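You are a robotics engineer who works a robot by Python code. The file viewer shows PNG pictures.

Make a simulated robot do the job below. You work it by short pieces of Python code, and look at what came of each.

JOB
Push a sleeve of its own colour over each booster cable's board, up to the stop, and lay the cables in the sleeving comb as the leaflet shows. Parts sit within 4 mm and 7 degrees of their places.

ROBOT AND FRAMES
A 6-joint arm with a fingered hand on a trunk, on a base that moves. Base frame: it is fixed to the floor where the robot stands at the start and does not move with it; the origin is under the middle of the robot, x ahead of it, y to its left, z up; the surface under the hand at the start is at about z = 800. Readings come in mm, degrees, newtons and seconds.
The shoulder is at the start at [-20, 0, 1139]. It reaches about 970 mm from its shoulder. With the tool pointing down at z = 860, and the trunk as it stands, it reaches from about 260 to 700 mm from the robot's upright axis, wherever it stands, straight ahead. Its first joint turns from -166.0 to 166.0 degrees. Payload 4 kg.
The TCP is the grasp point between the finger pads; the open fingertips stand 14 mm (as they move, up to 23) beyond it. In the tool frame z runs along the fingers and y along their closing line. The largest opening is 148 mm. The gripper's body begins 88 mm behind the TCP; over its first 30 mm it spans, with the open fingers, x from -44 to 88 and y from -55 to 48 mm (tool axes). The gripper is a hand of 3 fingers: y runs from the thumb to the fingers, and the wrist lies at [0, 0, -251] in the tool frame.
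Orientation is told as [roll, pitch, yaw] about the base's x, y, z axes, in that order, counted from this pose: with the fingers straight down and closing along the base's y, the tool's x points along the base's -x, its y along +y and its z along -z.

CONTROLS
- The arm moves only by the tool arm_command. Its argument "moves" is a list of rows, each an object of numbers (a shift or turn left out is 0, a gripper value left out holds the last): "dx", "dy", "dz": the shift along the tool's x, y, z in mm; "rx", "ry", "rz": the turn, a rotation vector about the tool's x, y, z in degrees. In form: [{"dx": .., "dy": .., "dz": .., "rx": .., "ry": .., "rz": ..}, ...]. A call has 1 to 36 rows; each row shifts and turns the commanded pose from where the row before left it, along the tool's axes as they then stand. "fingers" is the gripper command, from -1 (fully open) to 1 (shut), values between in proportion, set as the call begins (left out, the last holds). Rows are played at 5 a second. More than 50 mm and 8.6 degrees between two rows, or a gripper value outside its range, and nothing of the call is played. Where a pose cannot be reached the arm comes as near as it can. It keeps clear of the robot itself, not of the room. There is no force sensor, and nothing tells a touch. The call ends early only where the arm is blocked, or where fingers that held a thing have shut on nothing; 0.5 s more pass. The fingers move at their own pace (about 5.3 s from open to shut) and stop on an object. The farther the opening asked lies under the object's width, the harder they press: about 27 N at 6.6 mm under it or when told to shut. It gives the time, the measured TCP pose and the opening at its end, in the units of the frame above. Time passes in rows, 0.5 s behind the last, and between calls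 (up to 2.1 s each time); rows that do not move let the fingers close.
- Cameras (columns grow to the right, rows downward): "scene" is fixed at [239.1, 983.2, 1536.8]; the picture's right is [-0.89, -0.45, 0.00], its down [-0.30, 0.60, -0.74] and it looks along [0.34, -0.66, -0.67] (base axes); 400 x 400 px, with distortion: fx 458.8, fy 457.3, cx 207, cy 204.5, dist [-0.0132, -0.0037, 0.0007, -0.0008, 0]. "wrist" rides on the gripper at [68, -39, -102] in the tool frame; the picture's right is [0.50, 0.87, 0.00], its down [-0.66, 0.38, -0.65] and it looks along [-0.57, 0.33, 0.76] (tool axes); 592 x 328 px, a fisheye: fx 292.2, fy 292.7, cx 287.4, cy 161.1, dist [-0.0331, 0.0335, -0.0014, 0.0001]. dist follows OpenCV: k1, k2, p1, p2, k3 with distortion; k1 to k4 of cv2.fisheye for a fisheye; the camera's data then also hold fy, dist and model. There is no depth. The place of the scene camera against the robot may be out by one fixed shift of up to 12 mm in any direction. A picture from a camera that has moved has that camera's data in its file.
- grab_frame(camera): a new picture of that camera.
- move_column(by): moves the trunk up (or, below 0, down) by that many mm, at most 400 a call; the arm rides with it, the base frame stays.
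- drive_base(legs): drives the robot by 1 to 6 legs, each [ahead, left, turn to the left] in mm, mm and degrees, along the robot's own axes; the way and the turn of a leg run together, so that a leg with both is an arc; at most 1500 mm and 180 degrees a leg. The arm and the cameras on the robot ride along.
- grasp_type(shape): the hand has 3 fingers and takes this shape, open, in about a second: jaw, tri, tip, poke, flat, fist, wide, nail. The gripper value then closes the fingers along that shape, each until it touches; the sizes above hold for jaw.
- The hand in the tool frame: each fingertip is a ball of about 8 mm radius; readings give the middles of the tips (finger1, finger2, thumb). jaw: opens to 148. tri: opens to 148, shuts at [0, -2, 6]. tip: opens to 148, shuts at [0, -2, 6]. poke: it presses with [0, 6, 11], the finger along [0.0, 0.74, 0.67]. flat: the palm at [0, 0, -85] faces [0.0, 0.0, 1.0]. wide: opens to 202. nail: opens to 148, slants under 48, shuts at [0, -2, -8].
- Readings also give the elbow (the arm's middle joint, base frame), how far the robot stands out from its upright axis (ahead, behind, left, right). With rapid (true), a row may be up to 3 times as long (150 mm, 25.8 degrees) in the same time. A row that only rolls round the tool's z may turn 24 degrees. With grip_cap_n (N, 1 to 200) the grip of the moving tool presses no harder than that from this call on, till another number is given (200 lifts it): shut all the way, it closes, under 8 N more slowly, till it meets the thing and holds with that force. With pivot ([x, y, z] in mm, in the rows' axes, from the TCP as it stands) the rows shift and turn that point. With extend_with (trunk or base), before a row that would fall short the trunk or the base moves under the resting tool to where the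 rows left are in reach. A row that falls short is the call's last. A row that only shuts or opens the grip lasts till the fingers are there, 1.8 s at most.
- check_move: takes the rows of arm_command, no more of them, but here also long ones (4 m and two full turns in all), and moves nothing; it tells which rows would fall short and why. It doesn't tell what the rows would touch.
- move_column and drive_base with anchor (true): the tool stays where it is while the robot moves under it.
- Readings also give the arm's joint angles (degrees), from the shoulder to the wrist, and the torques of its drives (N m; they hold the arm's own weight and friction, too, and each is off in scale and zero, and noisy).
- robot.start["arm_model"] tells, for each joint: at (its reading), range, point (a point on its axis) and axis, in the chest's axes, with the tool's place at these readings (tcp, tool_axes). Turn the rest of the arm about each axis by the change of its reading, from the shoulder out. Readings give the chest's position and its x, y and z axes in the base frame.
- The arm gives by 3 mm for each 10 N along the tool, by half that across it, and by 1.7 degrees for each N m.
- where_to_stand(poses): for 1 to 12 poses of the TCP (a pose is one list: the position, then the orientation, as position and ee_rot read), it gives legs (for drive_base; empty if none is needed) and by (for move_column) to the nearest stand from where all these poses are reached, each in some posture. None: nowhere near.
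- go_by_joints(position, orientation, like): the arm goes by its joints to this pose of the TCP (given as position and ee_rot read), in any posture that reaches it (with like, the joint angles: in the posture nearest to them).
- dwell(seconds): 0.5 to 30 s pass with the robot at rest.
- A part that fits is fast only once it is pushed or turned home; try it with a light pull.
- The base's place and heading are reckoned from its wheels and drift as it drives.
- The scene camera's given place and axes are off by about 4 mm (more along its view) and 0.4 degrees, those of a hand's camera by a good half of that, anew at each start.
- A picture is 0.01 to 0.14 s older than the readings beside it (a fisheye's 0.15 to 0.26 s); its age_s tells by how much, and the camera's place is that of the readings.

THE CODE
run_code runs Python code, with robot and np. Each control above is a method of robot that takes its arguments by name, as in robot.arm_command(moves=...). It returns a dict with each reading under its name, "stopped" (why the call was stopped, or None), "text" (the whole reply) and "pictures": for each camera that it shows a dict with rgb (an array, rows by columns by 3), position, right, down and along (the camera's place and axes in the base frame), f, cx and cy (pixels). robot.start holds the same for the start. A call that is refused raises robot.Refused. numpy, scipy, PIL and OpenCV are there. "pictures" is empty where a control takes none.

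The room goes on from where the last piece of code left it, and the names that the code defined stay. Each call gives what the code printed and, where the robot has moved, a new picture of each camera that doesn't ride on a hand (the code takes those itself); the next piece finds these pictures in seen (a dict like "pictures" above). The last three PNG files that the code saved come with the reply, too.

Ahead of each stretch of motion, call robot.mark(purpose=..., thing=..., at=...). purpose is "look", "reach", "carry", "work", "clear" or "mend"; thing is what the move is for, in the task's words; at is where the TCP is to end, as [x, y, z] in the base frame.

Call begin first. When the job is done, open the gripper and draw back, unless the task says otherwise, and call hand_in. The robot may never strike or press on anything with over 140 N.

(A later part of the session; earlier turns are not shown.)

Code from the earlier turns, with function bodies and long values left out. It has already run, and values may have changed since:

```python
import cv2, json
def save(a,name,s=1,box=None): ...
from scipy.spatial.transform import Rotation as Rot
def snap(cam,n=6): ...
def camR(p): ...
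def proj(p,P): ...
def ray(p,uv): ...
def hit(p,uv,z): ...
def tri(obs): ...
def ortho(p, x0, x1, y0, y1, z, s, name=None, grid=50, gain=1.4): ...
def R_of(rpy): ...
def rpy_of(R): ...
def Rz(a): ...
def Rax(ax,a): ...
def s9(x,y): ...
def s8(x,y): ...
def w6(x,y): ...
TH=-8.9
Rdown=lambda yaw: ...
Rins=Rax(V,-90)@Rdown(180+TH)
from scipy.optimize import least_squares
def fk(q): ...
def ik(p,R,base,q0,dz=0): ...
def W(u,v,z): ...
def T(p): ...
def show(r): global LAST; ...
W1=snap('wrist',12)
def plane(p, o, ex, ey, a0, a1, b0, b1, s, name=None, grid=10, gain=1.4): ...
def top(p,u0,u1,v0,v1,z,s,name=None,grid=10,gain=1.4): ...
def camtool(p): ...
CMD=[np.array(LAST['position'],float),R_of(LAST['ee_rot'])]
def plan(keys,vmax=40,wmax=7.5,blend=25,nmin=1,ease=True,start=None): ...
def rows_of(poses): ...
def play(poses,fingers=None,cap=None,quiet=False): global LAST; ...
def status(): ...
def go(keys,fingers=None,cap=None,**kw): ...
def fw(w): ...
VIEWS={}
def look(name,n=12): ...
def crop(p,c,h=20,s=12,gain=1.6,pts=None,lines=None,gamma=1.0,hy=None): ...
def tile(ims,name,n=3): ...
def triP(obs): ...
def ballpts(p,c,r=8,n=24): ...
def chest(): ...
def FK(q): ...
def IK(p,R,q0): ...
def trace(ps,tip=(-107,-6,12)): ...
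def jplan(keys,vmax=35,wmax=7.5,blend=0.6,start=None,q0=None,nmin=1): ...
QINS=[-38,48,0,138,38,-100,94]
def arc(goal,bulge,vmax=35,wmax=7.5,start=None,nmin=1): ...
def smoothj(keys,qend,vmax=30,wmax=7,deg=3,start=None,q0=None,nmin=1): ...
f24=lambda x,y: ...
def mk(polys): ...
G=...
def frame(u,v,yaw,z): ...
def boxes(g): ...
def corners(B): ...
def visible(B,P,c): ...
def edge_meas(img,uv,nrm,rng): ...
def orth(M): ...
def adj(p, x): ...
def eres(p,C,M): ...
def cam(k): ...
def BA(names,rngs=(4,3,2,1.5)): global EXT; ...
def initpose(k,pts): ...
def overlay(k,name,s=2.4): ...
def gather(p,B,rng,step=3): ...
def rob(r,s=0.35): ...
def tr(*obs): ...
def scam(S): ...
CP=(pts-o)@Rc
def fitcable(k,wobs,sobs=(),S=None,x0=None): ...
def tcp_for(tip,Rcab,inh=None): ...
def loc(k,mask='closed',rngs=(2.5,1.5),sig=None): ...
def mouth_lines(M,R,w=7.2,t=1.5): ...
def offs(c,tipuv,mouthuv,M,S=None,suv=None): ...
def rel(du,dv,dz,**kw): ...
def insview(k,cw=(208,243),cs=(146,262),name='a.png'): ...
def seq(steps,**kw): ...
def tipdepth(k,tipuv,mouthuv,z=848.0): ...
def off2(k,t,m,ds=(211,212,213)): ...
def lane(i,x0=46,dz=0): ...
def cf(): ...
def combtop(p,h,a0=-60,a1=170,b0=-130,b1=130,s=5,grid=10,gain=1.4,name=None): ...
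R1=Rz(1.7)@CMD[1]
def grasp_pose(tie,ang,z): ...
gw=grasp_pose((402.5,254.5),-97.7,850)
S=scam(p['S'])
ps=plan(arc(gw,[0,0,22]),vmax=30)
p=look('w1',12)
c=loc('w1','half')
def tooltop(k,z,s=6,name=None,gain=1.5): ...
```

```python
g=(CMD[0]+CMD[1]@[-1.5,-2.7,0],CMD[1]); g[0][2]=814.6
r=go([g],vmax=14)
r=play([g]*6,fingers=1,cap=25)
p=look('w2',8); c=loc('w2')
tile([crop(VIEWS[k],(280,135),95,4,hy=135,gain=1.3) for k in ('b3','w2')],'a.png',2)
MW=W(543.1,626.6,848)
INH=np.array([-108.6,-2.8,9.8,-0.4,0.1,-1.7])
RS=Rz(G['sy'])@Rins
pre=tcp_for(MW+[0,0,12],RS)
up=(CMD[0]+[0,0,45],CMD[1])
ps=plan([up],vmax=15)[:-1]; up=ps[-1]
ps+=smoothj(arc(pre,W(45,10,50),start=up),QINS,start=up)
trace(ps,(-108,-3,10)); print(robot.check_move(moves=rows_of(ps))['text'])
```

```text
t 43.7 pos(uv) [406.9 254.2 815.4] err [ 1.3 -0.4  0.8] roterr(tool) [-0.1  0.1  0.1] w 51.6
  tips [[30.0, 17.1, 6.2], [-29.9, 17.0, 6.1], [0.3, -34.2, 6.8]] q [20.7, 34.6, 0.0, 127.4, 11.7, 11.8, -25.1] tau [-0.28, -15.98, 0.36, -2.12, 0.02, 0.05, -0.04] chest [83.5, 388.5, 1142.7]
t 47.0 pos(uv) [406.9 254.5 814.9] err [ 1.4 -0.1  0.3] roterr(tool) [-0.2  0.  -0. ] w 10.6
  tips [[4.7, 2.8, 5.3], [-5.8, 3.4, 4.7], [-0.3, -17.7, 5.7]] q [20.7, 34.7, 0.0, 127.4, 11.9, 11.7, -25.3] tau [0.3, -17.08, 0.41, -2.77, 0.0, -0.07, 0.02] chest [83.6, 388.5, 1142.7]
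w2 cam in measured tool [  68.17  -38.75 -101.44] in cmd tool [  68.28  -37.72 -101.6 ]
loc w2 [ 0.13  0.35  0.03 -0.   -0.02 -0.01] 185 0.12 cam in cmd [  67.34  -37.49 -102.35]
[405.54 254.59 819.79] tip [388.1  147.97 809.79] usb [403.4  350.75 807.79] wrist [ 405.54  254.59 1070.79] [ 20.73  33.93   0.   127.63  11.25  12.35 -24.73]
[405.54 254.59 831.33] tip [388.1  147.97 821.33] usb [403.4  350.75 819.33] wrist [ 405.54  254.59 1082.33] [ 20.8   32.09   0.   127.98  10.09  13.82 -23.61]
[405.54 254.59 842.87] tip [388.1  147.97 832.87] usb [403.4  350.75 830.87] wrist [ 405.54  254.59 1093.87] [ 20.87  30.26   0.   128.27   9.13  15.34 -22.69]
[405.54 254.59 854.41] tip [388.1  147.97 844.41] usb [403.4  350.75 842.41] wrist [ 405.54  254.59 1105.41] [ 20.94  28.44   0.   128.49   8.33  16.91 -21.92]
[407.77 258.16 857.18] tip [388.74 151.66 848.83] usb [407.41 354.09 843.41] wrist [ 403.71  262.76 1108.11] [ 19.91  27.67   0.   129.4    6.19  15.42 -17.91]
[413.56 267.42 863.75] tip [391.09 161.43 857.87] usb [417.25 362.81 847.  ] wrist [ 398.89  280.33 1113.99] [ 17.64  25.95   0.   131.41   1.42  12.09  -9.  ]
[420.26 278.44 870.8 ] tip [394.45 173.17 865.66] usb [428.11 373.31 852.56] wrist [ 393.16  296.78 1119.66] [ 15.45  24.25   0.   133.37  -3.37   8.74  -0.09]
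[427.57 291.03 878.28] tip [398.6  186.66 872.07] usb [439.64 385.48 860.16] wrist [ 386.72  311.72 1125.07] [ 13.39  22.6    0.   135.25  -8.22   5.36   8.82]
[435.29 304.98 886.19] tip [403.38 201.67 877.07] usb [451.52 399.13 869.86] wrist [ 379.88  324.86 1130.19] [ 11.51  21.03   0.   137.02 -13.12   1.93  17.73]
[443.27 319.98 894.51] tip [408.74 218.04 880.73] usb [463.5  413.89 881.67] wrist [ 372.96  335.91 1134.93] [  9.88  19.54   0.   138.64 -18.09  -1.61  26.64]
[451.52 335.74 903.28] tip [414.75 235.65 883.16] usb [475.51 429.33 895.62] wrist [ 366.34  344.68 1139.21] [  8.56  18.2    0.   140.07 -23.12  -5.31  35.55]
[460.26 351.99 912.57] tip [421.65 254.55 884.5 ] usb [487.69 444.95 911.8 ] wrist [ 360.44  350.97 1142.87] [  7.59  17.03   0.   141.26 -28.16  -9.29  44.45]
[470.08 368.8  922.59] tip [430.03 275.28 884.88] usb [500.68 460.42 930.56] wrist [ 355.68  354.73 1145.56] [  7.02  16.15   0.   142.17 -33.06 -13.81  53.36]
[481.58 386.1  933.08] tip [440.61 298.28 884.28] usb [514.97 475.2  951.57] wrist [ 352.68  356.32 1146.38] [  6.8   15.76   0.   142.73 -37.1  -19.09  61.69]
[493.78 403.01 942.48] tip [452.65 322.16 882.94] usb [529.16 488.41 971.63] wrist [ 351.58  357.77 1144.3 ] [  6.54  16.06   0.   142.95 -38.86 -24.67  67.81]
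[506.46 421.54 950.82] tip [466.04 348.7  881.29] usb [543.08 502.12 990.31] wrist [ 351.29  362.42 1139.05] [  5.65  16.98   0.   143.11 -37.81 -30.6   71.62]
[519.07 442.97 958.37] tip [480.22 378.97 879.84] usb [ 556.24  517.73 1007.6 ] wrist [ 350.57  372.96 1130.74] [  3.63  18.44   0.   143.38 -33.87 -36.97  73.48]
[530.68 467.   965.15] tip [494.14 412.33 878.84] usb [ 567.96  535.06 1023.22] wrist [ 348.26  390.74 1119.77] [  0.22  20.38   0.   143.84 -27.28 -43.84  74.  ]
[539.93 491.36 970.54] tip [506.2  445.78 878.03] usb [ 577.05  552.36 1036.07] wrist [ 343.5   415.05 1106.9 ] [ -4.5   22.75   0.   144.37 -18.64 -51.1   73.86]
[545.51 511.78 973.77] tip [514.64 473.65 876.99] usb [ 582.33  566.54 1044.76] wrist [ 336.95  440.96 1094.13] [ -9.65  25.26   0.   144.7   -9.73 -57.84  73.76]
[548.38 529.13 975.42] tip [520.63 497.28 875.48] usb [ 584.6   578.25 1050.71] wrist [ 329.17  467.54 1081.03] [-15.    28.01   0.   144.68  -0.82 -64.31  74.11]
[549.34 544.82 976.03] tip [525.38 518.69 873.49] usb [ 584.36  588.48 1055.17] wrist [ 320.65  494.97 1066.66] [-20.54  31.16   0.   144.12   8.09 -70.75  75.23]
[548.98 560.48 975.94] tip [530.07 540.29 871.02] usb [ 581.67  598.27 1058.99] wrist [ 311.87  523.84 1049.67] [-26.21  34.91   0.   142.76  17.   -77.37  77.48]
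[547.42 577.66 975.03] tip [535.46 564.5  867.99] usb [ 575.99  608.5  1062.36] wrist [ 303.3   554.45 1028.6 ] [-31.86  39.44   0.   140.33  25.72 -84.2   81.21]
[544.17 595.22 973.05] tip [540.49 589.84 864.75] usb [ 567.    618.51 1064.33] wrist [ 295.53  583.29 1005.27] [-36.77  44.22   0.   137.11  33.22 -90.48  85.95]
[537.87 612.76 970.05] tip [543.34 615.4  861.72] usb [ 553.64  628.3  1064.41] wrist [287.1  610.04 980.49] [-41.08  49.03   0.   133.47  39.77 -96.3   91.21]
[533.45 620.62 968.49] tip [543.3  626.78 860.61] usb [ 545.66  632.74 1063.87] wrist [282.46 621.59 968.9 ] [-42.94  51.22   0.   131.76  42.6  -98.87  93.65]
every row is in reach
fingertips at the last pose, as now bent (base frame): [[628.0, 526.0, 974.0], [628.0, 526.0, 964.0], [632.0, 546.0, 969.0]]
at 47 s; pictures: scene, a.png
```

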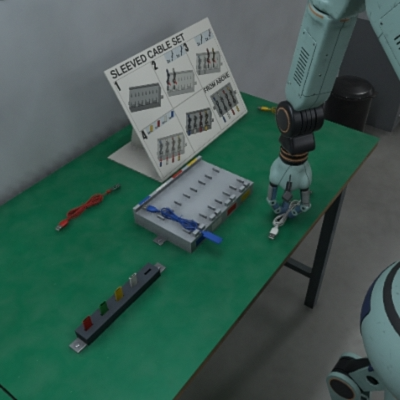

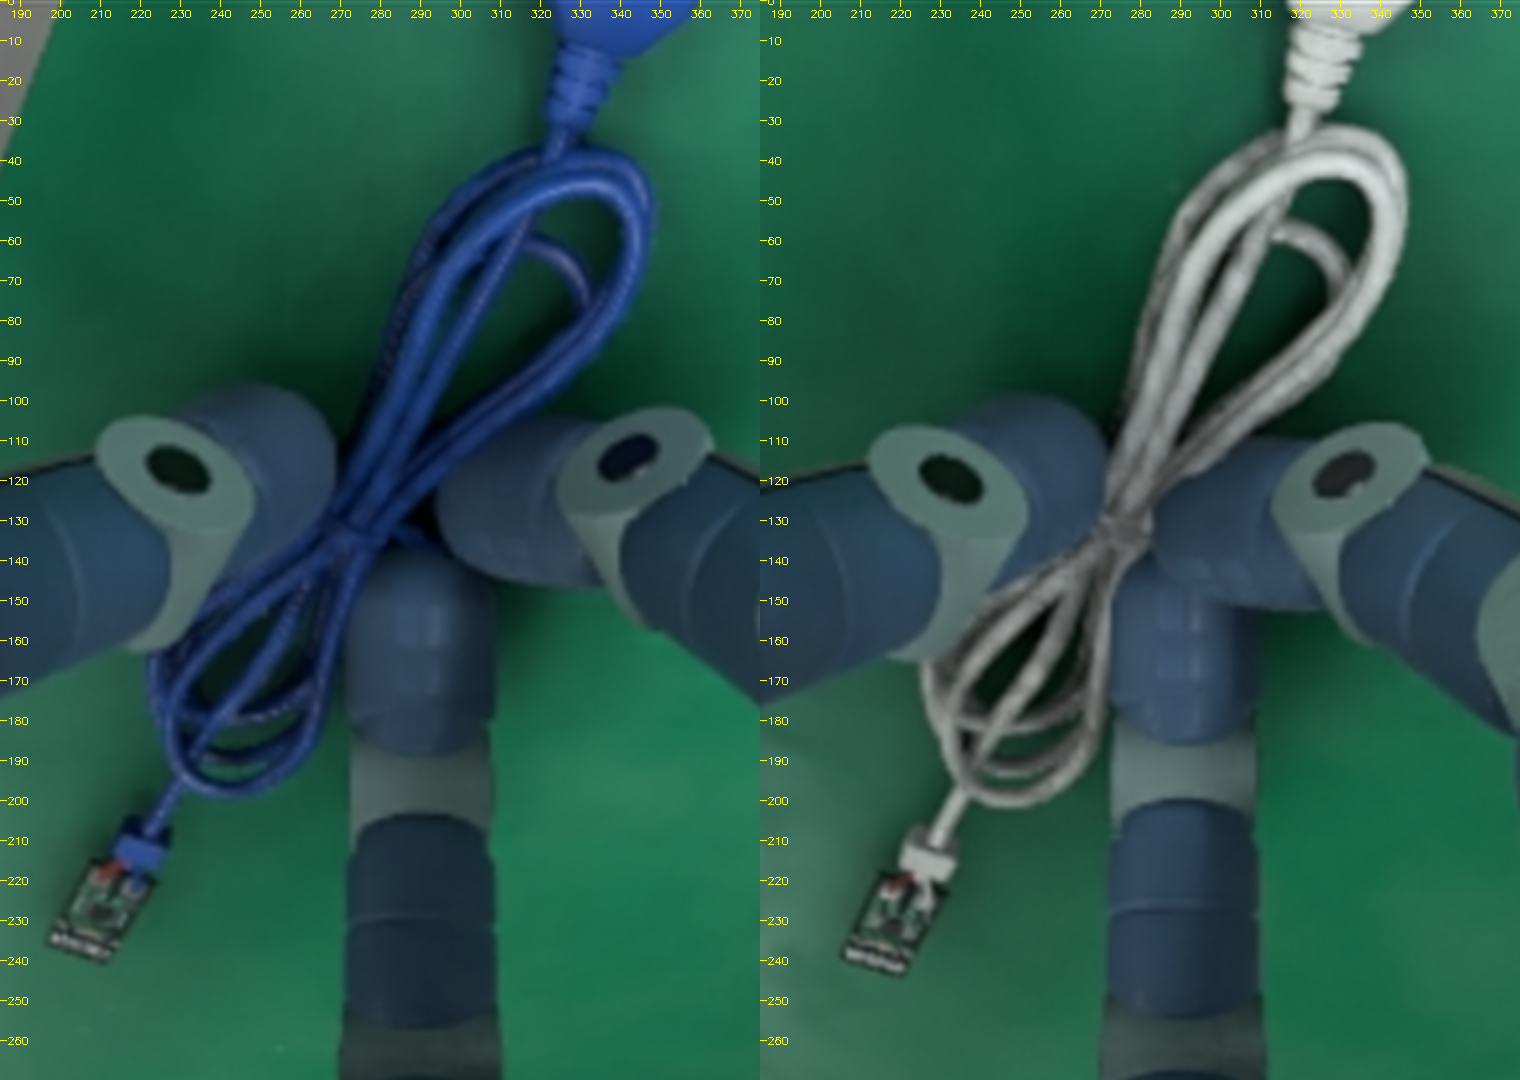

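```python
def boardfit(k,c4):
    p=VIEWS[k]; c4=np.array(c4,float); img=np.repeat(p['rgb'][...,1:2]-0.9*p['rgb'][...,0:1],3,2).astype(np.float32)
    for it in range(3):
        L=[]
        for a,b,ts in [(0,1,np.linspace(.15,.85,12)),(1,2,np.linspace(.1,.85,14)),(2,3,np.array([.08,.12,.88,.92])),(3,0,np.linspace(.15,.9,14))]:
            uv=c4[a]+ts[:,None]*(c4[b]-c4[a]); d=c4[b]-c4[a]; d/=np.linalg.norm(d); n=np.tile([-d[1],d[0]],(len(ts),1))
            o,s=edge_meas(img,uv,n,1.5); 
            if a==2: o=o*0
            vx,vy,x0,y0=cv2.fitLine((uv+o[:,None]*n).astype(np.float32),cv2.DIST_HUBER,0,.01,.01).ravel(); L.append(np.cross([x0,y0,1],[x0+vx,y0+vy,1.]))
        c4=np.array([(lambda h:h[:2]/h[2])(np.cross(L[i-1],L[i])) for i in range(4)])
    return c4
B5=boardfit('b5',[(200.5,238.6),(216.6,244),(228.5,223),(211.3,216.8)]); print(B5)
B2=boardfit('b2',[(195.3,234),(211.2,239.8),(224.2,218.7),(207.7,212.8)]); print(B2)
W2=boardfit('w2',[(204.5,239.2),(221,244.7),(232.3,223.7),(214.8,217.6)]); print(W2)
tile([crop(VIEWS[k],cc,20,9,gain=g_,gamma=.8) for cc in [(215,228),(274,133),(325,28)] for k,g_ in (('b2',2),('b5',2),('w2',1.3),('b14',2))],'a.png',4)
```

```text
[[200.69 238.55]
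 [216.3  243.66]
 [228.92 223.15]
 [211.76 216.97]]
[[195.13 234.27]
 [211.15 239.78]
 [224.97 218.97]
 [206.65 212.42]]
[[204.   239.84]
 [220.55 244.78]
 [232.32 223.71]
 [214.15 217.37]]
at 47 s; pictures: a.png
```

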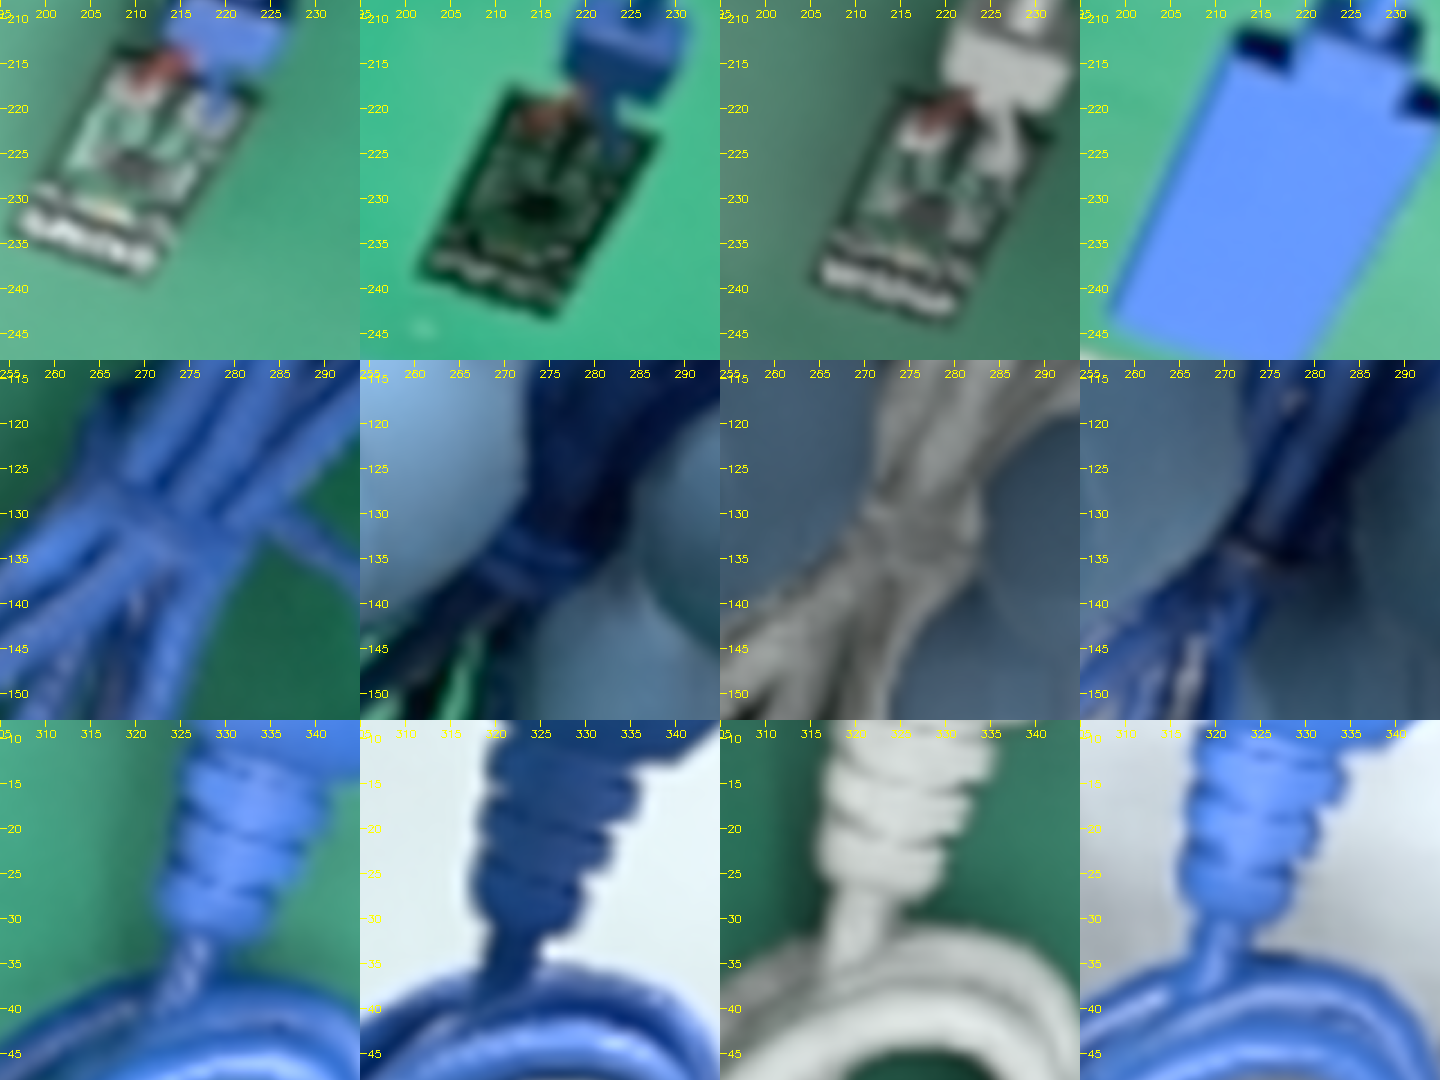

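```python
c2=cam('b2')
def mkCP(dz):
    pts=np.array([hit(c2,uv,z+dz) for uv,z in [((195.3,234.1),805.3),((211.1,239.7),805.3),((224.4,218.8),804.8),((207.4,212.7),804.8),((327.5,31.5),805),((273,132),810)]]+[W(391,718.7,806)])
    o=(pts[0]+pts[1])/2; return (pts-o)@Rdown(TH-93.0)
CAMT=np.array([68.3,-38.7,-101.7])
def fitcable(k,uvs,sg=(.3,.3,.5,.5,.6,.9)):
    p=cam(k); pc,R=VIEWS[k]['cmd']
    def pose(x): return pc+R@x[:3],R@Rot.from_rotvec(np.radians(x[3:])).as_matrix()
    def f(x):
        a,b=pose(x); P=a+CP@b.T
        return np.concatenate([(proj(p,P[i])-uv)/sg[i] for i,uv in enumerate(uvs) if uv is not None]+[x[3:]/[3,3,5]])
    s=least_squares(f,[-108,-4,10,0,0,0.]); a,b=pose(s.x); x=s.x.copy(); x[:3]=R.T@(a-p['position'])+CAMT
    print(k,'in tool',x,'tip',T(a),'range',np.linalg.norm(a-p['position']).round(2),'res',s.fun.round(1)); return x
for dz in (0.6,1.2,1.5):
    CP=mkCP(dz)
    fitcable('b5',list(B5)+[(322.7,30.2),(273.5,136)])
    x=fitcable('w2',list(W2)+[(321.3,26.5),(276,133)])
print(CP)
```

```text
b5 in tool [-108.64   -2.05    8.98   -0.27    0.46   -2.49] tip [537.71 587.04 876.44] range 211.9 res [-0.3 -0.   1.1  0.3 -0.3 -0.6 -0.7  0.4  0.6  0.4 -1.3 -0.9 -0.1  0.2 -0.5]
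w2 in tool [-107.3     0.48    8.83    0.02   -0.25   -3.67] tip [392.71 147.09 806.43] range 211.15 res [ 0.6  0.2 -0.6  0.1 -0.4 -1.2  1.   0.9  0.8  0.1 -2.2 -0.5  0.  -0.1 -0.7]
b5 in tool [-107.7    -2.24    8.39   -0.27    0.46   -2.49] tip [537.13 587.24 877.38] range 210.78 res [-0.3 -0.   1.1  0.3 -0.3 -0.6 -0.7  0.4  0.6  0.4 -1.3 -0.9 -0.1  0.2 -0.5]
w2 in tool [-106.36    0.27    8.24    0.03   -0.25   -3.67] tip [392.62 148.05 807.01] range 210.03 res [ 0.6  0.3 -0.6  0.  -0.4 -1.2  1.   0.9  0.8  0.1 -2.2 -0.5  0.  -0.1 -0.7]
b5 in tool [-107.23   -2.34    8.1    -0.27    0.46   -2.49] tip [536.83 587.34 877.85] range 210.21 res [-0.3 -0.   1.1  0.3 -0.3 -0.6 -0.7  0.4  0.6  0.4 -1.3 -0.9 -0.1  0.2 -0.5]
w2 in tool [-105.89    0.16    7.95    0.03   -0.25   -3.67] tip [392.58 148.52 807.31] range 209.47 res [ 0.6  0.3 -0.6  0.  -0.4 -1.2  1.   0.9  0.9  0.1 -2.2 -0.5  0.  -0.1 -0.7]
[[ -0.01  -6.04   0.  ]
 [  0.01   6.04   0.  ]
 [ 28.37   5.78   0.5 ]
 [ 28.16  -5.91   0.5 ]
 [156.74  -3.59   0.3 ]
 [106.65  -0.17  -4.7 ]
 [198.71 -11.19   0.8 ]]
at 47 s; pictures: none, as the robot has not moved
```

```python
CP=mkCP(0.6)
print('white mouth',tr(('b4',(461.2,202.3)),('W1',(326.5,146.3)),('b16',f24(24,118))))
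print('blue mouth',tr(('W1',(302.8,135.3)),('b1',(412.8,193.7)),('b5',(199.3,252.5))))
INH=np.array([-107.3,0.5,9.1,0,-0.25,-3.4])
MW=W(543.0,626.5,848)
pre=tcp_for(MW+[0,0,8],RS)
up=(CMD[0]+[0,0,45],CMD[1])
ps=plan([up],vmax=15)[:-1]; up=ps[-1]
ps+=smoothj(arc(pre,W(45,10,52),start=up),QINS,start=up)
def clear(ps,pts=((-108,0,10),(95,-15,12),(0,0,14),(-70,40,-35),(70,40,-35),(0,-80,-35))):
    for p,R in ps: print(' | '.join(str(T(p+R@np.array(x)).round(0)) for x in pts))
clear(ps[-8:]); t=robot.check_move(moves=rows_of(ps))['text']; print(t)
assert t.startswith('every row')
robot.mark(purpose='carry',thing='white booster cable',at=pre[0].tolist())
r=play(ps)
c,S=insview('w3',cw=(210,243),cs=(132,274))
tile([crop(VIEWS[k],cc,20,9,gain=g_,gamma=.8) for k,g_ in (('w2',1.3),('w3',1.6)) for cc in [(215,228),(274,133),(325,28)]],'b.png',3)
overlay('w3','c.png')
```

```text
white mouth (array([542.7 , 627.25, 847.36]), [array([ 0.2, -0.3]), array([-0.4, -0.4]), array([-1. ,  0.1])])
blue mouth (array([542.43, 586.65, 847.88]), [array([ 0.1, -0.2]), array([0.3, 0. ]), array([ 0.3, -0.1])])
[512. 469. 876.] | [ 581.  564. 1042.] | [555. 514. 964.] | [507. 437. 939.] | [ 558.  493. 1056.] | [479. 569. 970.]
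[521. 495. 873.] | [ 585.  576. 1049.] | [560. 532. 967.] | [509. 460. 934.] | [ 555.  506. 1058.] | [489. 592. 972.]
[528. 517. 871.] | [ 586.  585. 1054.] | [564. 547. 969.] | [510. 480. 929.] | [ 551.  517. 1057.] | [496. 612. 971.]
[534. 539. 868.] | [ 584.  594. 1057.] | [565. 561. 969.] | [509. 501. 923.] | [ 544.  529. 1055.] | [503. 631. 970.]
[540. 562. 864.] | [ 578.  604. 1060.] | [564. 577. 968.] | [508. 524. 914.] | [ 534.  542. 1051.] | [507. 651. 969.]
[544. 588. 860.] | [ 569.  615. 1060.] | [561. 594. 967.] | [506. 548. 905.] | [ 522.  556. 1044.] | [508. 672. 969.]
[545. 615. 857.] | [ 554.  625. 1060.] | [553. 612. 964.] | [502. 574. 895.] | [ 506.  571. 1035.] | [503. 692. 968.]
[544. 627. 855.] | [ 545.  630. 1059.] | [547. 621. 963.] | [498. 585. 891.] | [ 498.  577. 1030.] | [499. 701. 968.]
every row is in reach
fingertips at the last pose, as now bent (base frame): [[628.0, 527.0, 968.0], [628.0, 526.0, 958.0], [632.0, 546.0, 965.0]]
t 52.6 pos(uv) [534.3 622.6 962.8] err [ 0.9  1.8 -0.3] roterr(tool) [0.03 0.07 0.09] w 10.5
  tips [[4.7, 2.8, 5.3], [-4.7, 4.4, 5.3], [-0.4, -16.9, 4.9]] q [-43.3, 52.4, 0.0, 130.7, 43.4, -99.4, 95.6] tau [-1.77, -18.27, 0.05, -1.25, -0.12, -1.39, 0.02] chest [83.6, 388.6, 1142.7]
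w3 cam in measured tool [  67.26  -39.84 -100.8 ] in cmd tool [ 66.79 -41.5  -99.97]
loc w3 [ 2.47  1.21 -0.82 -0.07  0.11 -0.1 ] 374 0.27 cam in cmd [  66.95  -39.19 -101.93]
cam [ 431.53  657.02 1031.81]
at 53 s; pictures: scene, a.png, b.png, c.png
```

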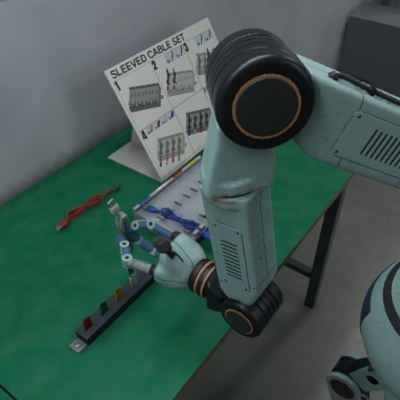

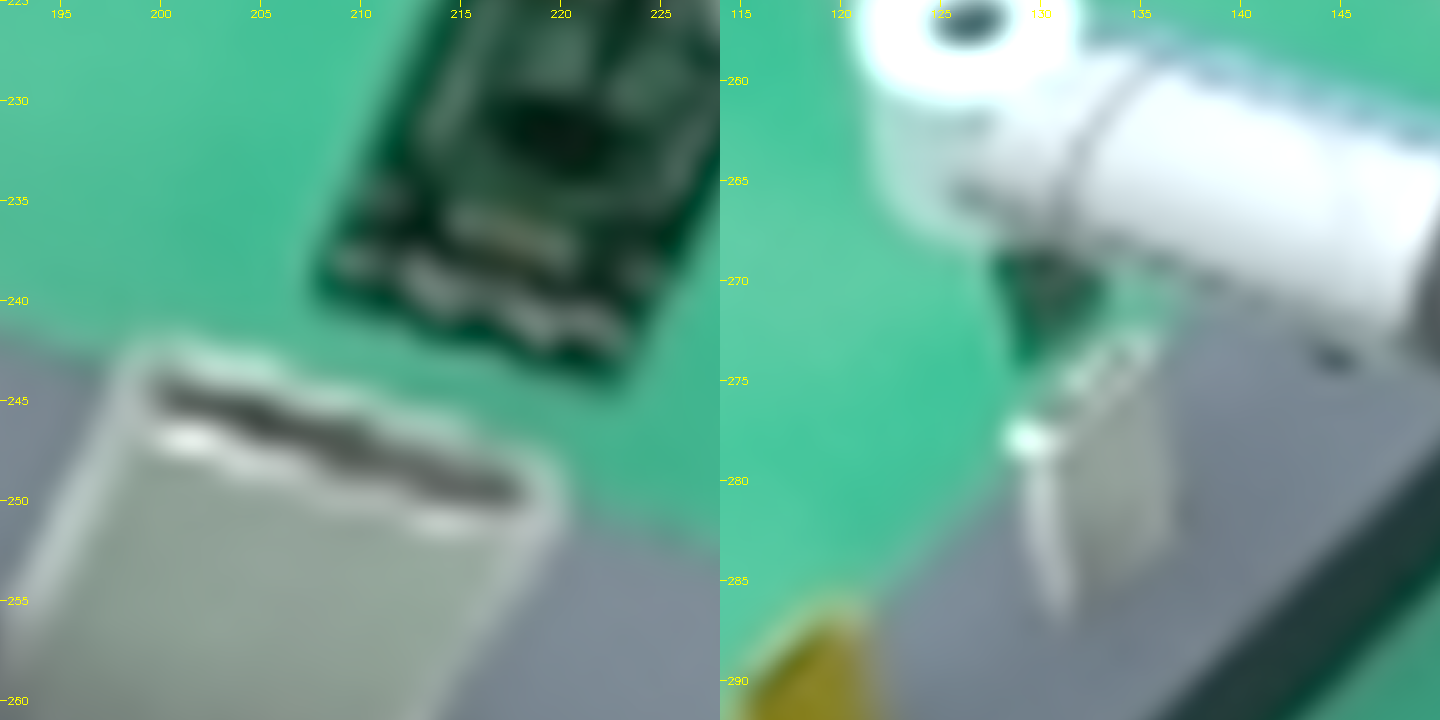

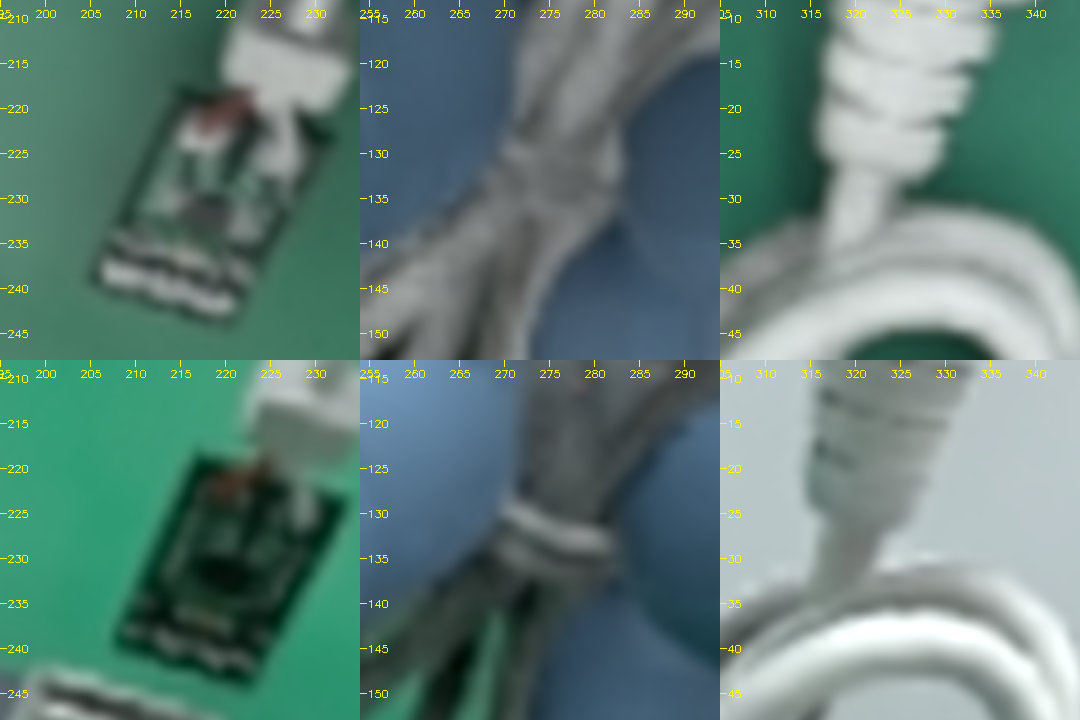

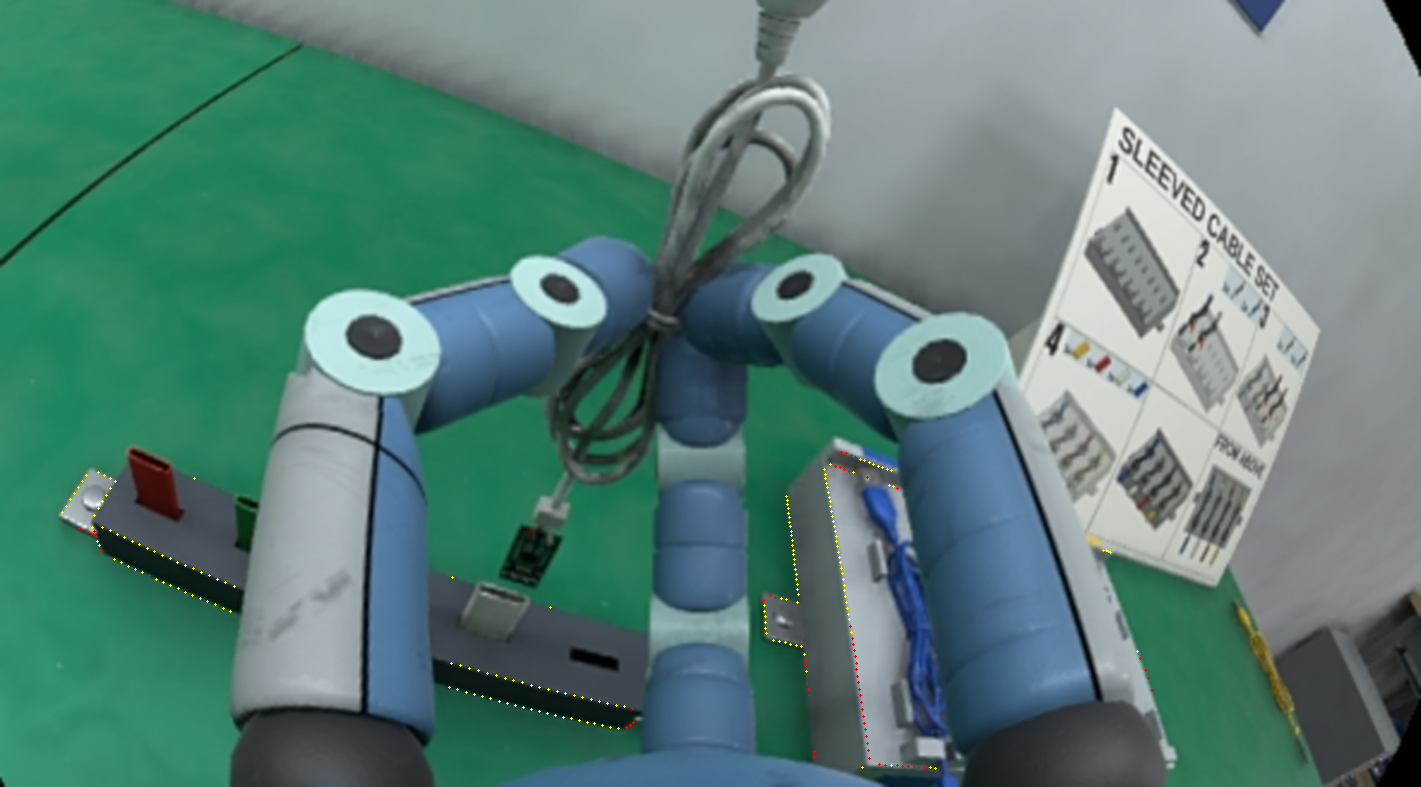

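```python
SG=np.r_[[1.2]*3,[.08]*3]
_loc=loc
def loc(k,mask='closed',rngs=(3.5,2.5,1.5,1.5),sig=None): return _loc(k,mask,rngs,SG if sig is None else sig)
c=loc('w3')
W3=boardfit('w3',[(207,240.4),(223,245),(234,223.5),(216.5,218)]); print(W3)
x=fitcable('w3',list(W3)+[(319.8,25.8),(275.3,133)])
def aim(k,x,muv):
    c=cam(k); R=VIEWS[k]['cmd'][1]; tip=c['position']+R@(x[:3]-CAMT); M=hit(c,muv,848); print('mouth',T(M),'tip-mouth',T(tip-M)); return tip,M
tip,M=aim('w3',x,(208.9,247.3))
for k in ('b6','b7','b8','b9'): loc(k)
d=tipdepth('b8',(208.1,240.2),(210.6,239.0)); off2('b9',(209.3,241.2),(211.0,239.7))
```

```text
loc w3 [ 3.27  1.21 -0.89 -0.08  0.01 -0.1 ] 395 0.25 cam in cmd [  67.39  -38.52 -101.99]
[[207.04 239.87]
 [222.69 244.67]
 [234.31 223.6 ]
 [216.67 218.05]]
w3 in tool [-106.94    2.68    9.43   -0.27    0.24   -4.82] tip [543.02 624.17 855.31] range 211.59 res [-0.9  0.3  1.   0.3 -0.1 -0.8  0.2 -0.1  0.6  0.3 -1.4 -0.2 -0.1  0.1 -1. ]
mouth [541.97 626.65 848.  ] tip-mouth [ 1.05 -2.48  7.31]
loc b6 [ 1.15  0.08 -0.11 -0.02  0.    0.  ] 306 0.12 cam in cmd [  69.51  -37.99 -102.11]
loc b7 [-0.22 -0.47  0.23 -0.   -0.01  0.04] 360 0.12 cam in cmd [  68.94  -37.73 -100.58]
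loc b8 [ 1.54  0.99  0.98 -0.    0.02 -0.05] 395 0.12 cam in cmd [  70.47  -36.94 -102.86]
loc b9 [-1.29 -0.77  0.37 -0.01 -0.01  0.07] 388 0.12 cam in cmd [  67.24  -38.42 -102.01]
b8 tip [540.15 588.27 848.  ] mouth [541.8  586.66 848.  ] off [-1.65  1.62  0.  ] range 210.99
b9 211 [-1.82  1.05  0.22] [542.46 586.32 848.  ]
b9 212 [-1.29  0.9  -0.62] [542.46 586.32 848.  ]
b9 213 [-0.77  0.75 -1.45] [542.46 586.32 848.  ]
at 53 s; pictures: none, as the robot has not moved
```

```python
def peredge(k,rng=2.5):
    p=cam(k); B=boxes(G); M=gather(p,B,rng,2); r=eres(p,corners(B),M)
    for key in sorted(set(map(tuple,M[:,:3].astype(int)))):
        m=(M[:,:3]==key).all(1); print(tuple(map(int,key)),m.sum(),np.median(r[m]).round(2),r[m].std().round(2),M[m,4:8].mean(0))
peredge('w3'); print(); peredge('b7')
print(VIEWS['w3']['rd']['robot x, y, heading'],VIEWS['b7']['rd']['robot x, y, heading'])
```

```text
(0, 0, 2) 60 -0.13 0.15 [153.68 271.54   0.31  -0.95]
(0, 0, 4) 4 0.38 0.11 [261.3  301.3    0.63   0.78]
(0, 2, 6) 9 -0.5 0.19 [ 40.22 223.36   0.94  -0.35]
(0, 4, 6) 61 0.25 0.29 [152.31 260.69   0.32  -0.94]
(0, 5, 7) 4 -0.06 0.1 [171.47 232.75   0.32  -0.94]
(0, 6, 7) 9 -0.13 0.31 [ 43.37 206.66   0.85   0.53]
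(1, 4, 6) 8 -0.56 0.56 [ 33.18 218.75   0.45  -0.9 ]
(1, 5, 7) 5 -0.12 0.06 [ 43.07 197.59   0.43  -0.9 ]
(1, 6, 7) 10 0.12 0.08 [ 30.37 205.03   0.84   0.55]
(2, 2, 3) 48 0.06 0.26 [331.65 246.64   0.99  -0.11]
(2, 2, 6) 1 -0.25 0.0 [359.33 319.23   0.45   0.89]
(2, 4, 5) 6 0.5 0.12 [475.57 277.66   0.94  -0.34]
(2, 4, 6) 17 0.75 0.49 [377.48 319.43   0.06  -1.  ]
(2, 6, 7) 80 0.0 0.53 [351.27 247.6    0.99  -0.15]
(3, 0, 2) 20 -0.38 1.16 [358.95 198.14   0.34  -0.94]
(3, 4, 6) 26 -0.13 0.41 [387.78 201.64   0.35  -0.94]
(4, 4, 6) 9 -0.37 0.11 [327.91 267.26   0.21  -0.98]
(4, 5, 7) 9 -0.5 0.22 [326.26 248.78   0.24  -0.97]
(4, 6, 7) 10 0.06 0.19 [317.95 256.5    1.    -0.07]

(0, 0, 2) 60 0.0 0.06 [ 79.03 239.03   0.41  -0.91]
(0, 0, 4) 9 0.37 0.09 [216.21 286.6    0.76   0.65]
(0, 4, 5) 9 -0.12 0.07 [222.28 269.9    0.99   0.15]
(0, 4, 6) 61 0.0 0.06 [ 85.06 230.01   0.41  -0.91]
(0, 5, 7) 7 0.12 0.09 [ 82.62 191.16   0.42  -0.91]
(0, 6, 7) 4 -0.38 0.05 [  6.89 176.72   0.78   0.62]
(1, 4, 5) 10 0.19 0.13 [239.9  280.61   0.99   0.11]
(1, 4, 6) 9 0.0 0.12 [227.24 289.19   0.26  -0.97]
(1, 5, 7) 11 0.12 0.14 [170.12 240.12   0.34  -0.94]
(2, 4, 6) 33 0.0 0.88 [366.39 318.95   0.09  -1.  ]
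(2, 6, 7) 63 0.0 0.14 [318.97 252.16   1.    -0.06]
(3, 0, 2) 44 0.0 0.13 [345.85 193.08   0.37  -0.93]
(3, 4, 6) 39 0.0 0.28 [347.38 186.92   0.38  -0.93]
[132.3, 379.0, -9.8] [132.4, 379.0, -9.8]
at 53 s; pictures: none, as the robot has not moved
```

```python
p=look('w3b',16); print(np.abs(p['rgb']-VIEWS['w3']['rgb']).mean(),np.abs(p['rgb']-VIEWS['w3']['rgb']).max())
SG=np.r_[[1.3]*3,[.2]*3]
c=loc('w3b'); peredge('w3b')
x=fitcable('w3b',list(boardfit('w3b',W3))+[(319.8,25.8),(275.3,133)])
tip,M=aim('w3b',x,(208.9,247.3))
tile([crop(VIEWS[k],(210,243),18,14,gain=2,gamma=.7) for k in ('w3','w3b')],'a.png',2)
```

```text
w3b cam in measured tool [  67.26  -39.84 -100.8 ] in cmd tool [ 66.79 -41.5  -99.97]
0.24382369 1.4375
loc w3b [ 3.29 -0.12 -0.52 -0.36 -0.04 -0.26] 384 0.13 cam in cmd [  68.06  -38.89 -100.84]
(0, 0, 2) 60 -0.12 0.11 [153.62 271.52   0.31  -0.94]
(0, 0, 4) 4 0.25 0.11 [261.22 301.44   0.62   0.79]
(0, 2, 6) 9 -0.38 0.2 [ 40.22 223.32   0.94  -0.35]
(0, 4, 6) 61 0.13 0.28 [152.29 260.69   0.32  -0.94]
(0, 5, 7) 6 -0.12 0.09 [191.59 239.54   0.31  -0.95]
(0, 6, 7) 9 -0.13 0.29 [ 43.4  206.66   0.85   0.53]
(1, 4, 6) 8 -0.44 0.56 [ 33.15 218.75   0.45  -0.89]
(1, 5, 7) 5 0.12 0.05 [ 43.   197.55   0.43  -0.9 ]
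(1, 6, 7) 10 0.0 0.06 [ 30.45 204.91   0.84   0.54]
(2, 2, 3) 48 0.12 0.18 [331.65 246.55   0.99  -0.11]
(2, 2, 6) 1 -0.12 0.0 [358.94 319.38   0.44   0.9 ]
(2, 4, 5) 1 0.13 0.0 [472.39 268.47   0.94  -0.35]
(2, 4, 6) 17 0.5 0.39 [377.13 319.52   0.06  -1.  ]
(2, 6, 7) 80 0.0 0.41 [351.28 247.7    0.99  -0.15]
(3, 0, 2) 19 -0.25 1.09 [358.79 197.98   0.34  -0.94]
(3, 4, 6) 26 -0.13 0.38 [387.9  201.69   0.35  -0.94]
(4, 4, 6) 9 -0.38 0.12 [327.82 267.25   0.21  -0.98]
(4, 5, 7) 9 -0.37 0.24 [326.22 248.78   0.24  -0.97]
(4, 6, 7) 10 0.06 0.2 [317.93 256.47   1.    -0.07]
w3b in tool [-107.46    2.97    8.47   -0.27   -0.06   -4.91] tip [543.21 624.24 855.47] range 211.58 res [-0.9  0.2  1.   0.3 -0.1 -0.8  0.3 -0.1  0.5  0.2 -1.4 -0.2 -0.1 -0.  -1. ]
mouth [542.22 626.67 848.  ] tip-mouth [ 0.99 -2.44  7.47]
at 53 s; pictures: a.png
```

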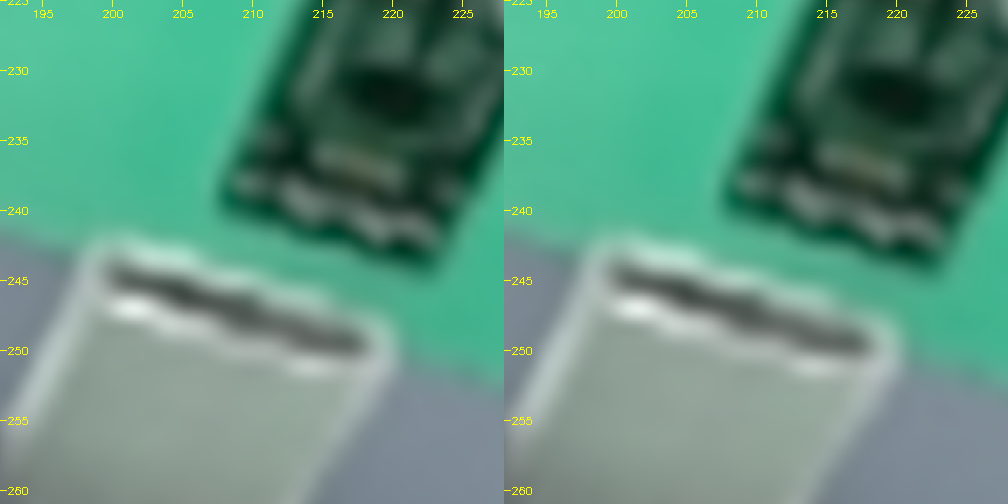

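```python
LAST=robot.dwell(seconds=0.5); status()
SG=np.r_[[1.2]*3,[.1]*3]
p=look('w4',16); print(np.abs(p['rgb']-VIEWS['w3']['rgb']).mean(),np.abs(p['rgb']-VIEWS['w3']['rgb']).max())
c=loc('w4'); peredge('w4')
x=fitcable('w4',list(boardfit('w4',W3))+[(319.8,25.8),(275.3,133)])
def track(k0,k1,uv,h=(13,7),dy=3):
    a=VIEWS[k0]['rgb'].astype(np.float32); b=VIEWS[k1]['rgb'].astype(np.float32)
    X,Y=np.meshgrid(np.arange(-h[0],h[0]+1),np.arange(-2,h[1]+3)); Y=Y+0.3*X
    smp=lambda im,c: cv2.remap(im,(X+c[0]).astype(np.float32),(Y+c[1]).astype(np.float32),cv2.INTER_CUBIC)
    A=smp(a,uv); best=np.array(uv,float)
    for rng,st in ((10,1),(1,.1)):
        cs=[best+[i,j] for i in np.arange(-rng,rng+1e-6,st) for j in np.arange(-rng,rng+1e-6,st)]
        best=cs[int(np.argmin([((lambda B:B*A.mean()/B.mean()-A)(smp(b,c))**2).mean() for c in cs]))]
    return best
m=track('w3','w4',(208.9,247.3)); print(m)
tip,M=aim('w4',x,m)
tile([crop(VIEWS[k],(210,243),18,14,gain=2,gamma=.7) for k in ('w3','w4')],'a.png',2)
```

```text
t 53.1 pos(uv) [534.6 622.4 962.8] err [ 1.3  1.7 -0.3] roterr(tool) [ 0.13  0.04 -0.01] w 10.5
  tips [[4.7, 2.8, 5.3], [-4.7, 4.4, 5.3], [-0.4, -16.9, 4.9]] q [-43.2, 52.4, 0.0, 130.7, 43.3, -99.3, 95.5] tau [-1.53, -18.96, 0.43, -0.91, -0.01, -1.24, -0.01] chest [83.6, 388.6, 1142.7]
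w4 cam in measured tool [  67.28  -39.99 -100.78] in cmd tool [ 66.79 -41.45 -99.66]
4.9801764 138.5
loc w4 [ 1.21  0.15 -1.38 -0.02 -0.08  0.14] 462 0.12 cam in cmd [  67.33  -40.82 -101.34]
(0, 0, 2) 60 0.0 0.08 [158.01 274.31   0.31  -0.95]
(0, 0, 4) 1 0.38 0.0 [263.17 303.97   0.62   0.79]
(0, 2, 6) 9 -0.38 0.13 [ 42.58 226.05   0.94  -0.35]
(0, 4, 6) 60 0.0 0.3 [155.04 262.69   0.32  -0.94]
(0, 5, 7) 16 -0.06 0.08 [159.77 229.2    0.33  -0.94]
(0, 6, 7) 9 -0.12 0.36 [ 45.7  209.27   0.85   0.52]
(1, 4, 6) 8 -0.37 0.57 [ 35.37 221.58   0.44  -0.9 ]
(1, 5, 7) 5 0.25 0.08 [ 45.09 200.33   0.43  -0.9 ]
(1, 6, 7) 10 -0.13 0.08 [ 32.71 207.67   0.84   0.54]
(2, 2, 3) 55 0.0 0.12 [334.63 253.75   0.99  -0.11]
(2, 4, 5) 65 -0.13 0.27 [475.54 272.27   0.94  -0.35]
(2, 4, 6) 15 0.0 0.19 [378.84 319.79   0.06  -1.  ]
(2, 6, 7) 80 0.12 0.25 [353.62 248.75   0.99  -0.16]
(3, 0, 2) 16 0.0 0.97 [358.97 198.73   0.34  -0.94]
(3, 4, 6) 26 0.0 0.16 [396.09 205.33   0.35  -0.94]
(4, 4, 6) 10 -0.19 0.08 [331.13 268.74   0.2   -0.98]
(4, 5, 7) 8 -0.25 0.12 [327.83 250.04   0.24  -0.97]
(4, 6, 7) 10 0.06 0.19 [320.42 257.74   1.    -0.08]
w4 in tool [-106.91    2.16    9.65   -0.32    0.3    -4.65] tip [543.91 626.98 855.45] range 211.58 res [-0.8  0.3  0.9  0.2 -0.  -0.7  0.3 -0.1  0.5  0.2 -1.4 -0.2 -0.1  0.1 -0.9]
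[212.3 248.9]
mouth [542.49 626.77 848.  ] tip-mouth [1.42 0.21 7.45]
at 53 s; pictures: scene, a.png
```

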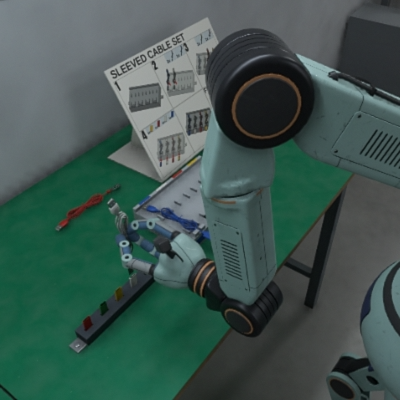

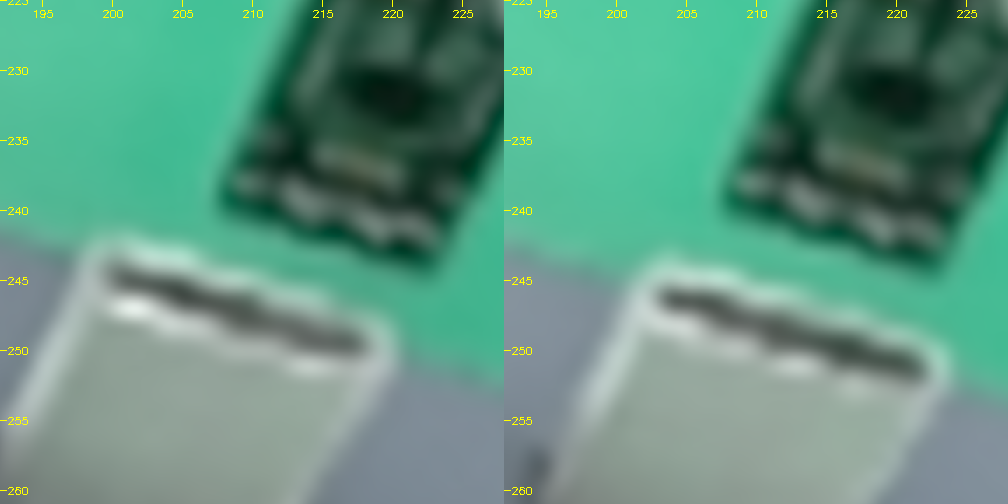

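```python
def about(tip,dR,shift):
    return tip+dR@(CMD[0]-tip)+shift, dR@CMD[1]
def gos(keys,settle=2,**kw):
    ps=plan(keys,**kw); return play(ps+[ps[-1]]*settle)
dR=Rax(CMD[1][:,2],1.0)
g=about(tip,dR,M+[0,0,1.5]-tip)
robot.mark(purpose='work',thing='white sleeve over the white cable\'s board',at=(g[0]-[0,0,38]).tolist())
r=gos([g],nmin=2)
c,S=insview('w5',cw=(213,243),cs=(132,274))
x=fitcable('w5',list(boardfit('w5',W3))+[(319.8,25.8),(275.3,133)])
m=track('w4','w5',(212.3,248.9)); print(m)
tip,M=aim('w5',x,m)
```

```text
t 54.0 pos(uv) [532.7 621.4 957.7] err [0.8 2.7 0.7] roterr(tool) [ 0.02 -0.03 -0.11] w 10.5
  tips [[4.7, 2.8, 5.3], [-4.7, 4.4, 5.3], [-0.4, -16.9, 4.9]] q [-42.9, 53.3, 0.0, 130.8, 43.1, -99.9, 97.1] tau [-2.03, -18.58, 0.15, -0.66, 0.05, -1.38, 0.07] chest [83.5, 388.5, 1142.7]
w5 cam in measured tool [  68.01  -37.01 -101.59] in cmd tool [  68.46  -39.89 -100.83]
loc w5 [-0.32 -0.93  0.52  0.01 -0.04  0.12] 487 0.12 cam in cmd [  67.87  -40.36 -100.38]
cam [ 431.63  654.8  1027.35]
w5 in tool [-106.43    2.32   10.12   -0.27    1.51   -4.95] tip [543.91 626.06 850.47] range 211.47 res [-1.2  0.9  0.5  0.8  0.8 -2.   1.  -1.3  0.5  0.  -1.9  1.  -0.1  0.5 -1. ]
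[213.4 244.2]
mouth [542.49 626.82 848.  ] tip-mouth [ 1.42 -0.75  2.47]
at 54 s; pictures: scene, a.png
```

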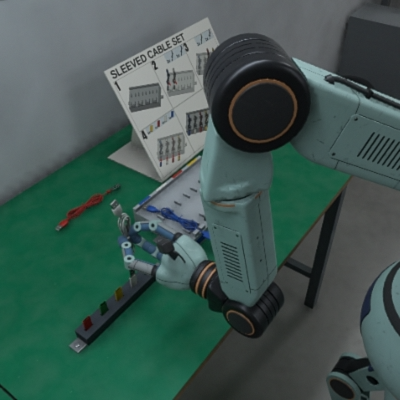

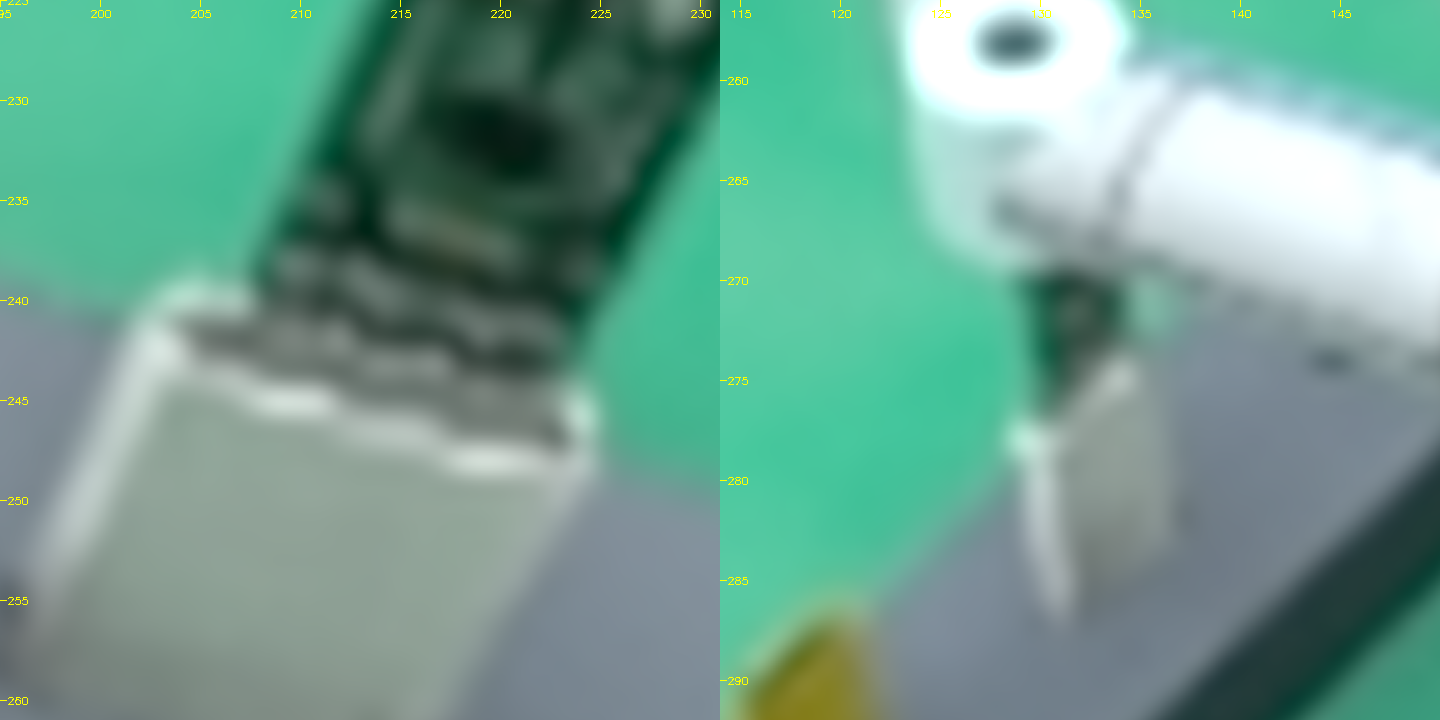

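```python
off2('w5',(214.87,242.27),(213.4,244.3),(211,211.6,212.2))
off2('w4',(214.87,242.27),(212.3,248.9),(211.6,))
for k in ('b10','b11','b12','w4','w5'):
    c=cam(k); pc,R=VIEWS[k]['cmd']; print(k,T(c['position']-(pc+R@CAMT)),np.degrees(Rot.from_matrix(orth(camR(c)).T@orth(camtool(W1)[1])@R.T).as_rotvec()))
```

```text
w5 211 [ 0.54 -0.43  2.37] [542.4 626.8 848. ]
w5 211.6 [ 0.86 -0.51  1.87] [542.4 626.8 848. ]
w5 212.2 [ 1.17 -0.59  1.36] [542.4 626.8 848. ]
w4 211.6 [1.52 0.26 7.48] [542.49 626.77 848.  ]
b10 [ 0.93  0.46 -1.16] [0.19 0.06 0.14]
b11 [ 0.81  0.53 -0.52] [0.14 0.05 0.11]
b12 [-0.02 -0.13  0.76] [0.34 0.04 0.17]
w4 [ 0.38  2.17 -0.84] [0.19 0.02 0.12]
w5 [ 1.34  1.68 -0.29] [0.18 0.11 0.14]
at 54 s; pictures: none, as the robot has not moved
```

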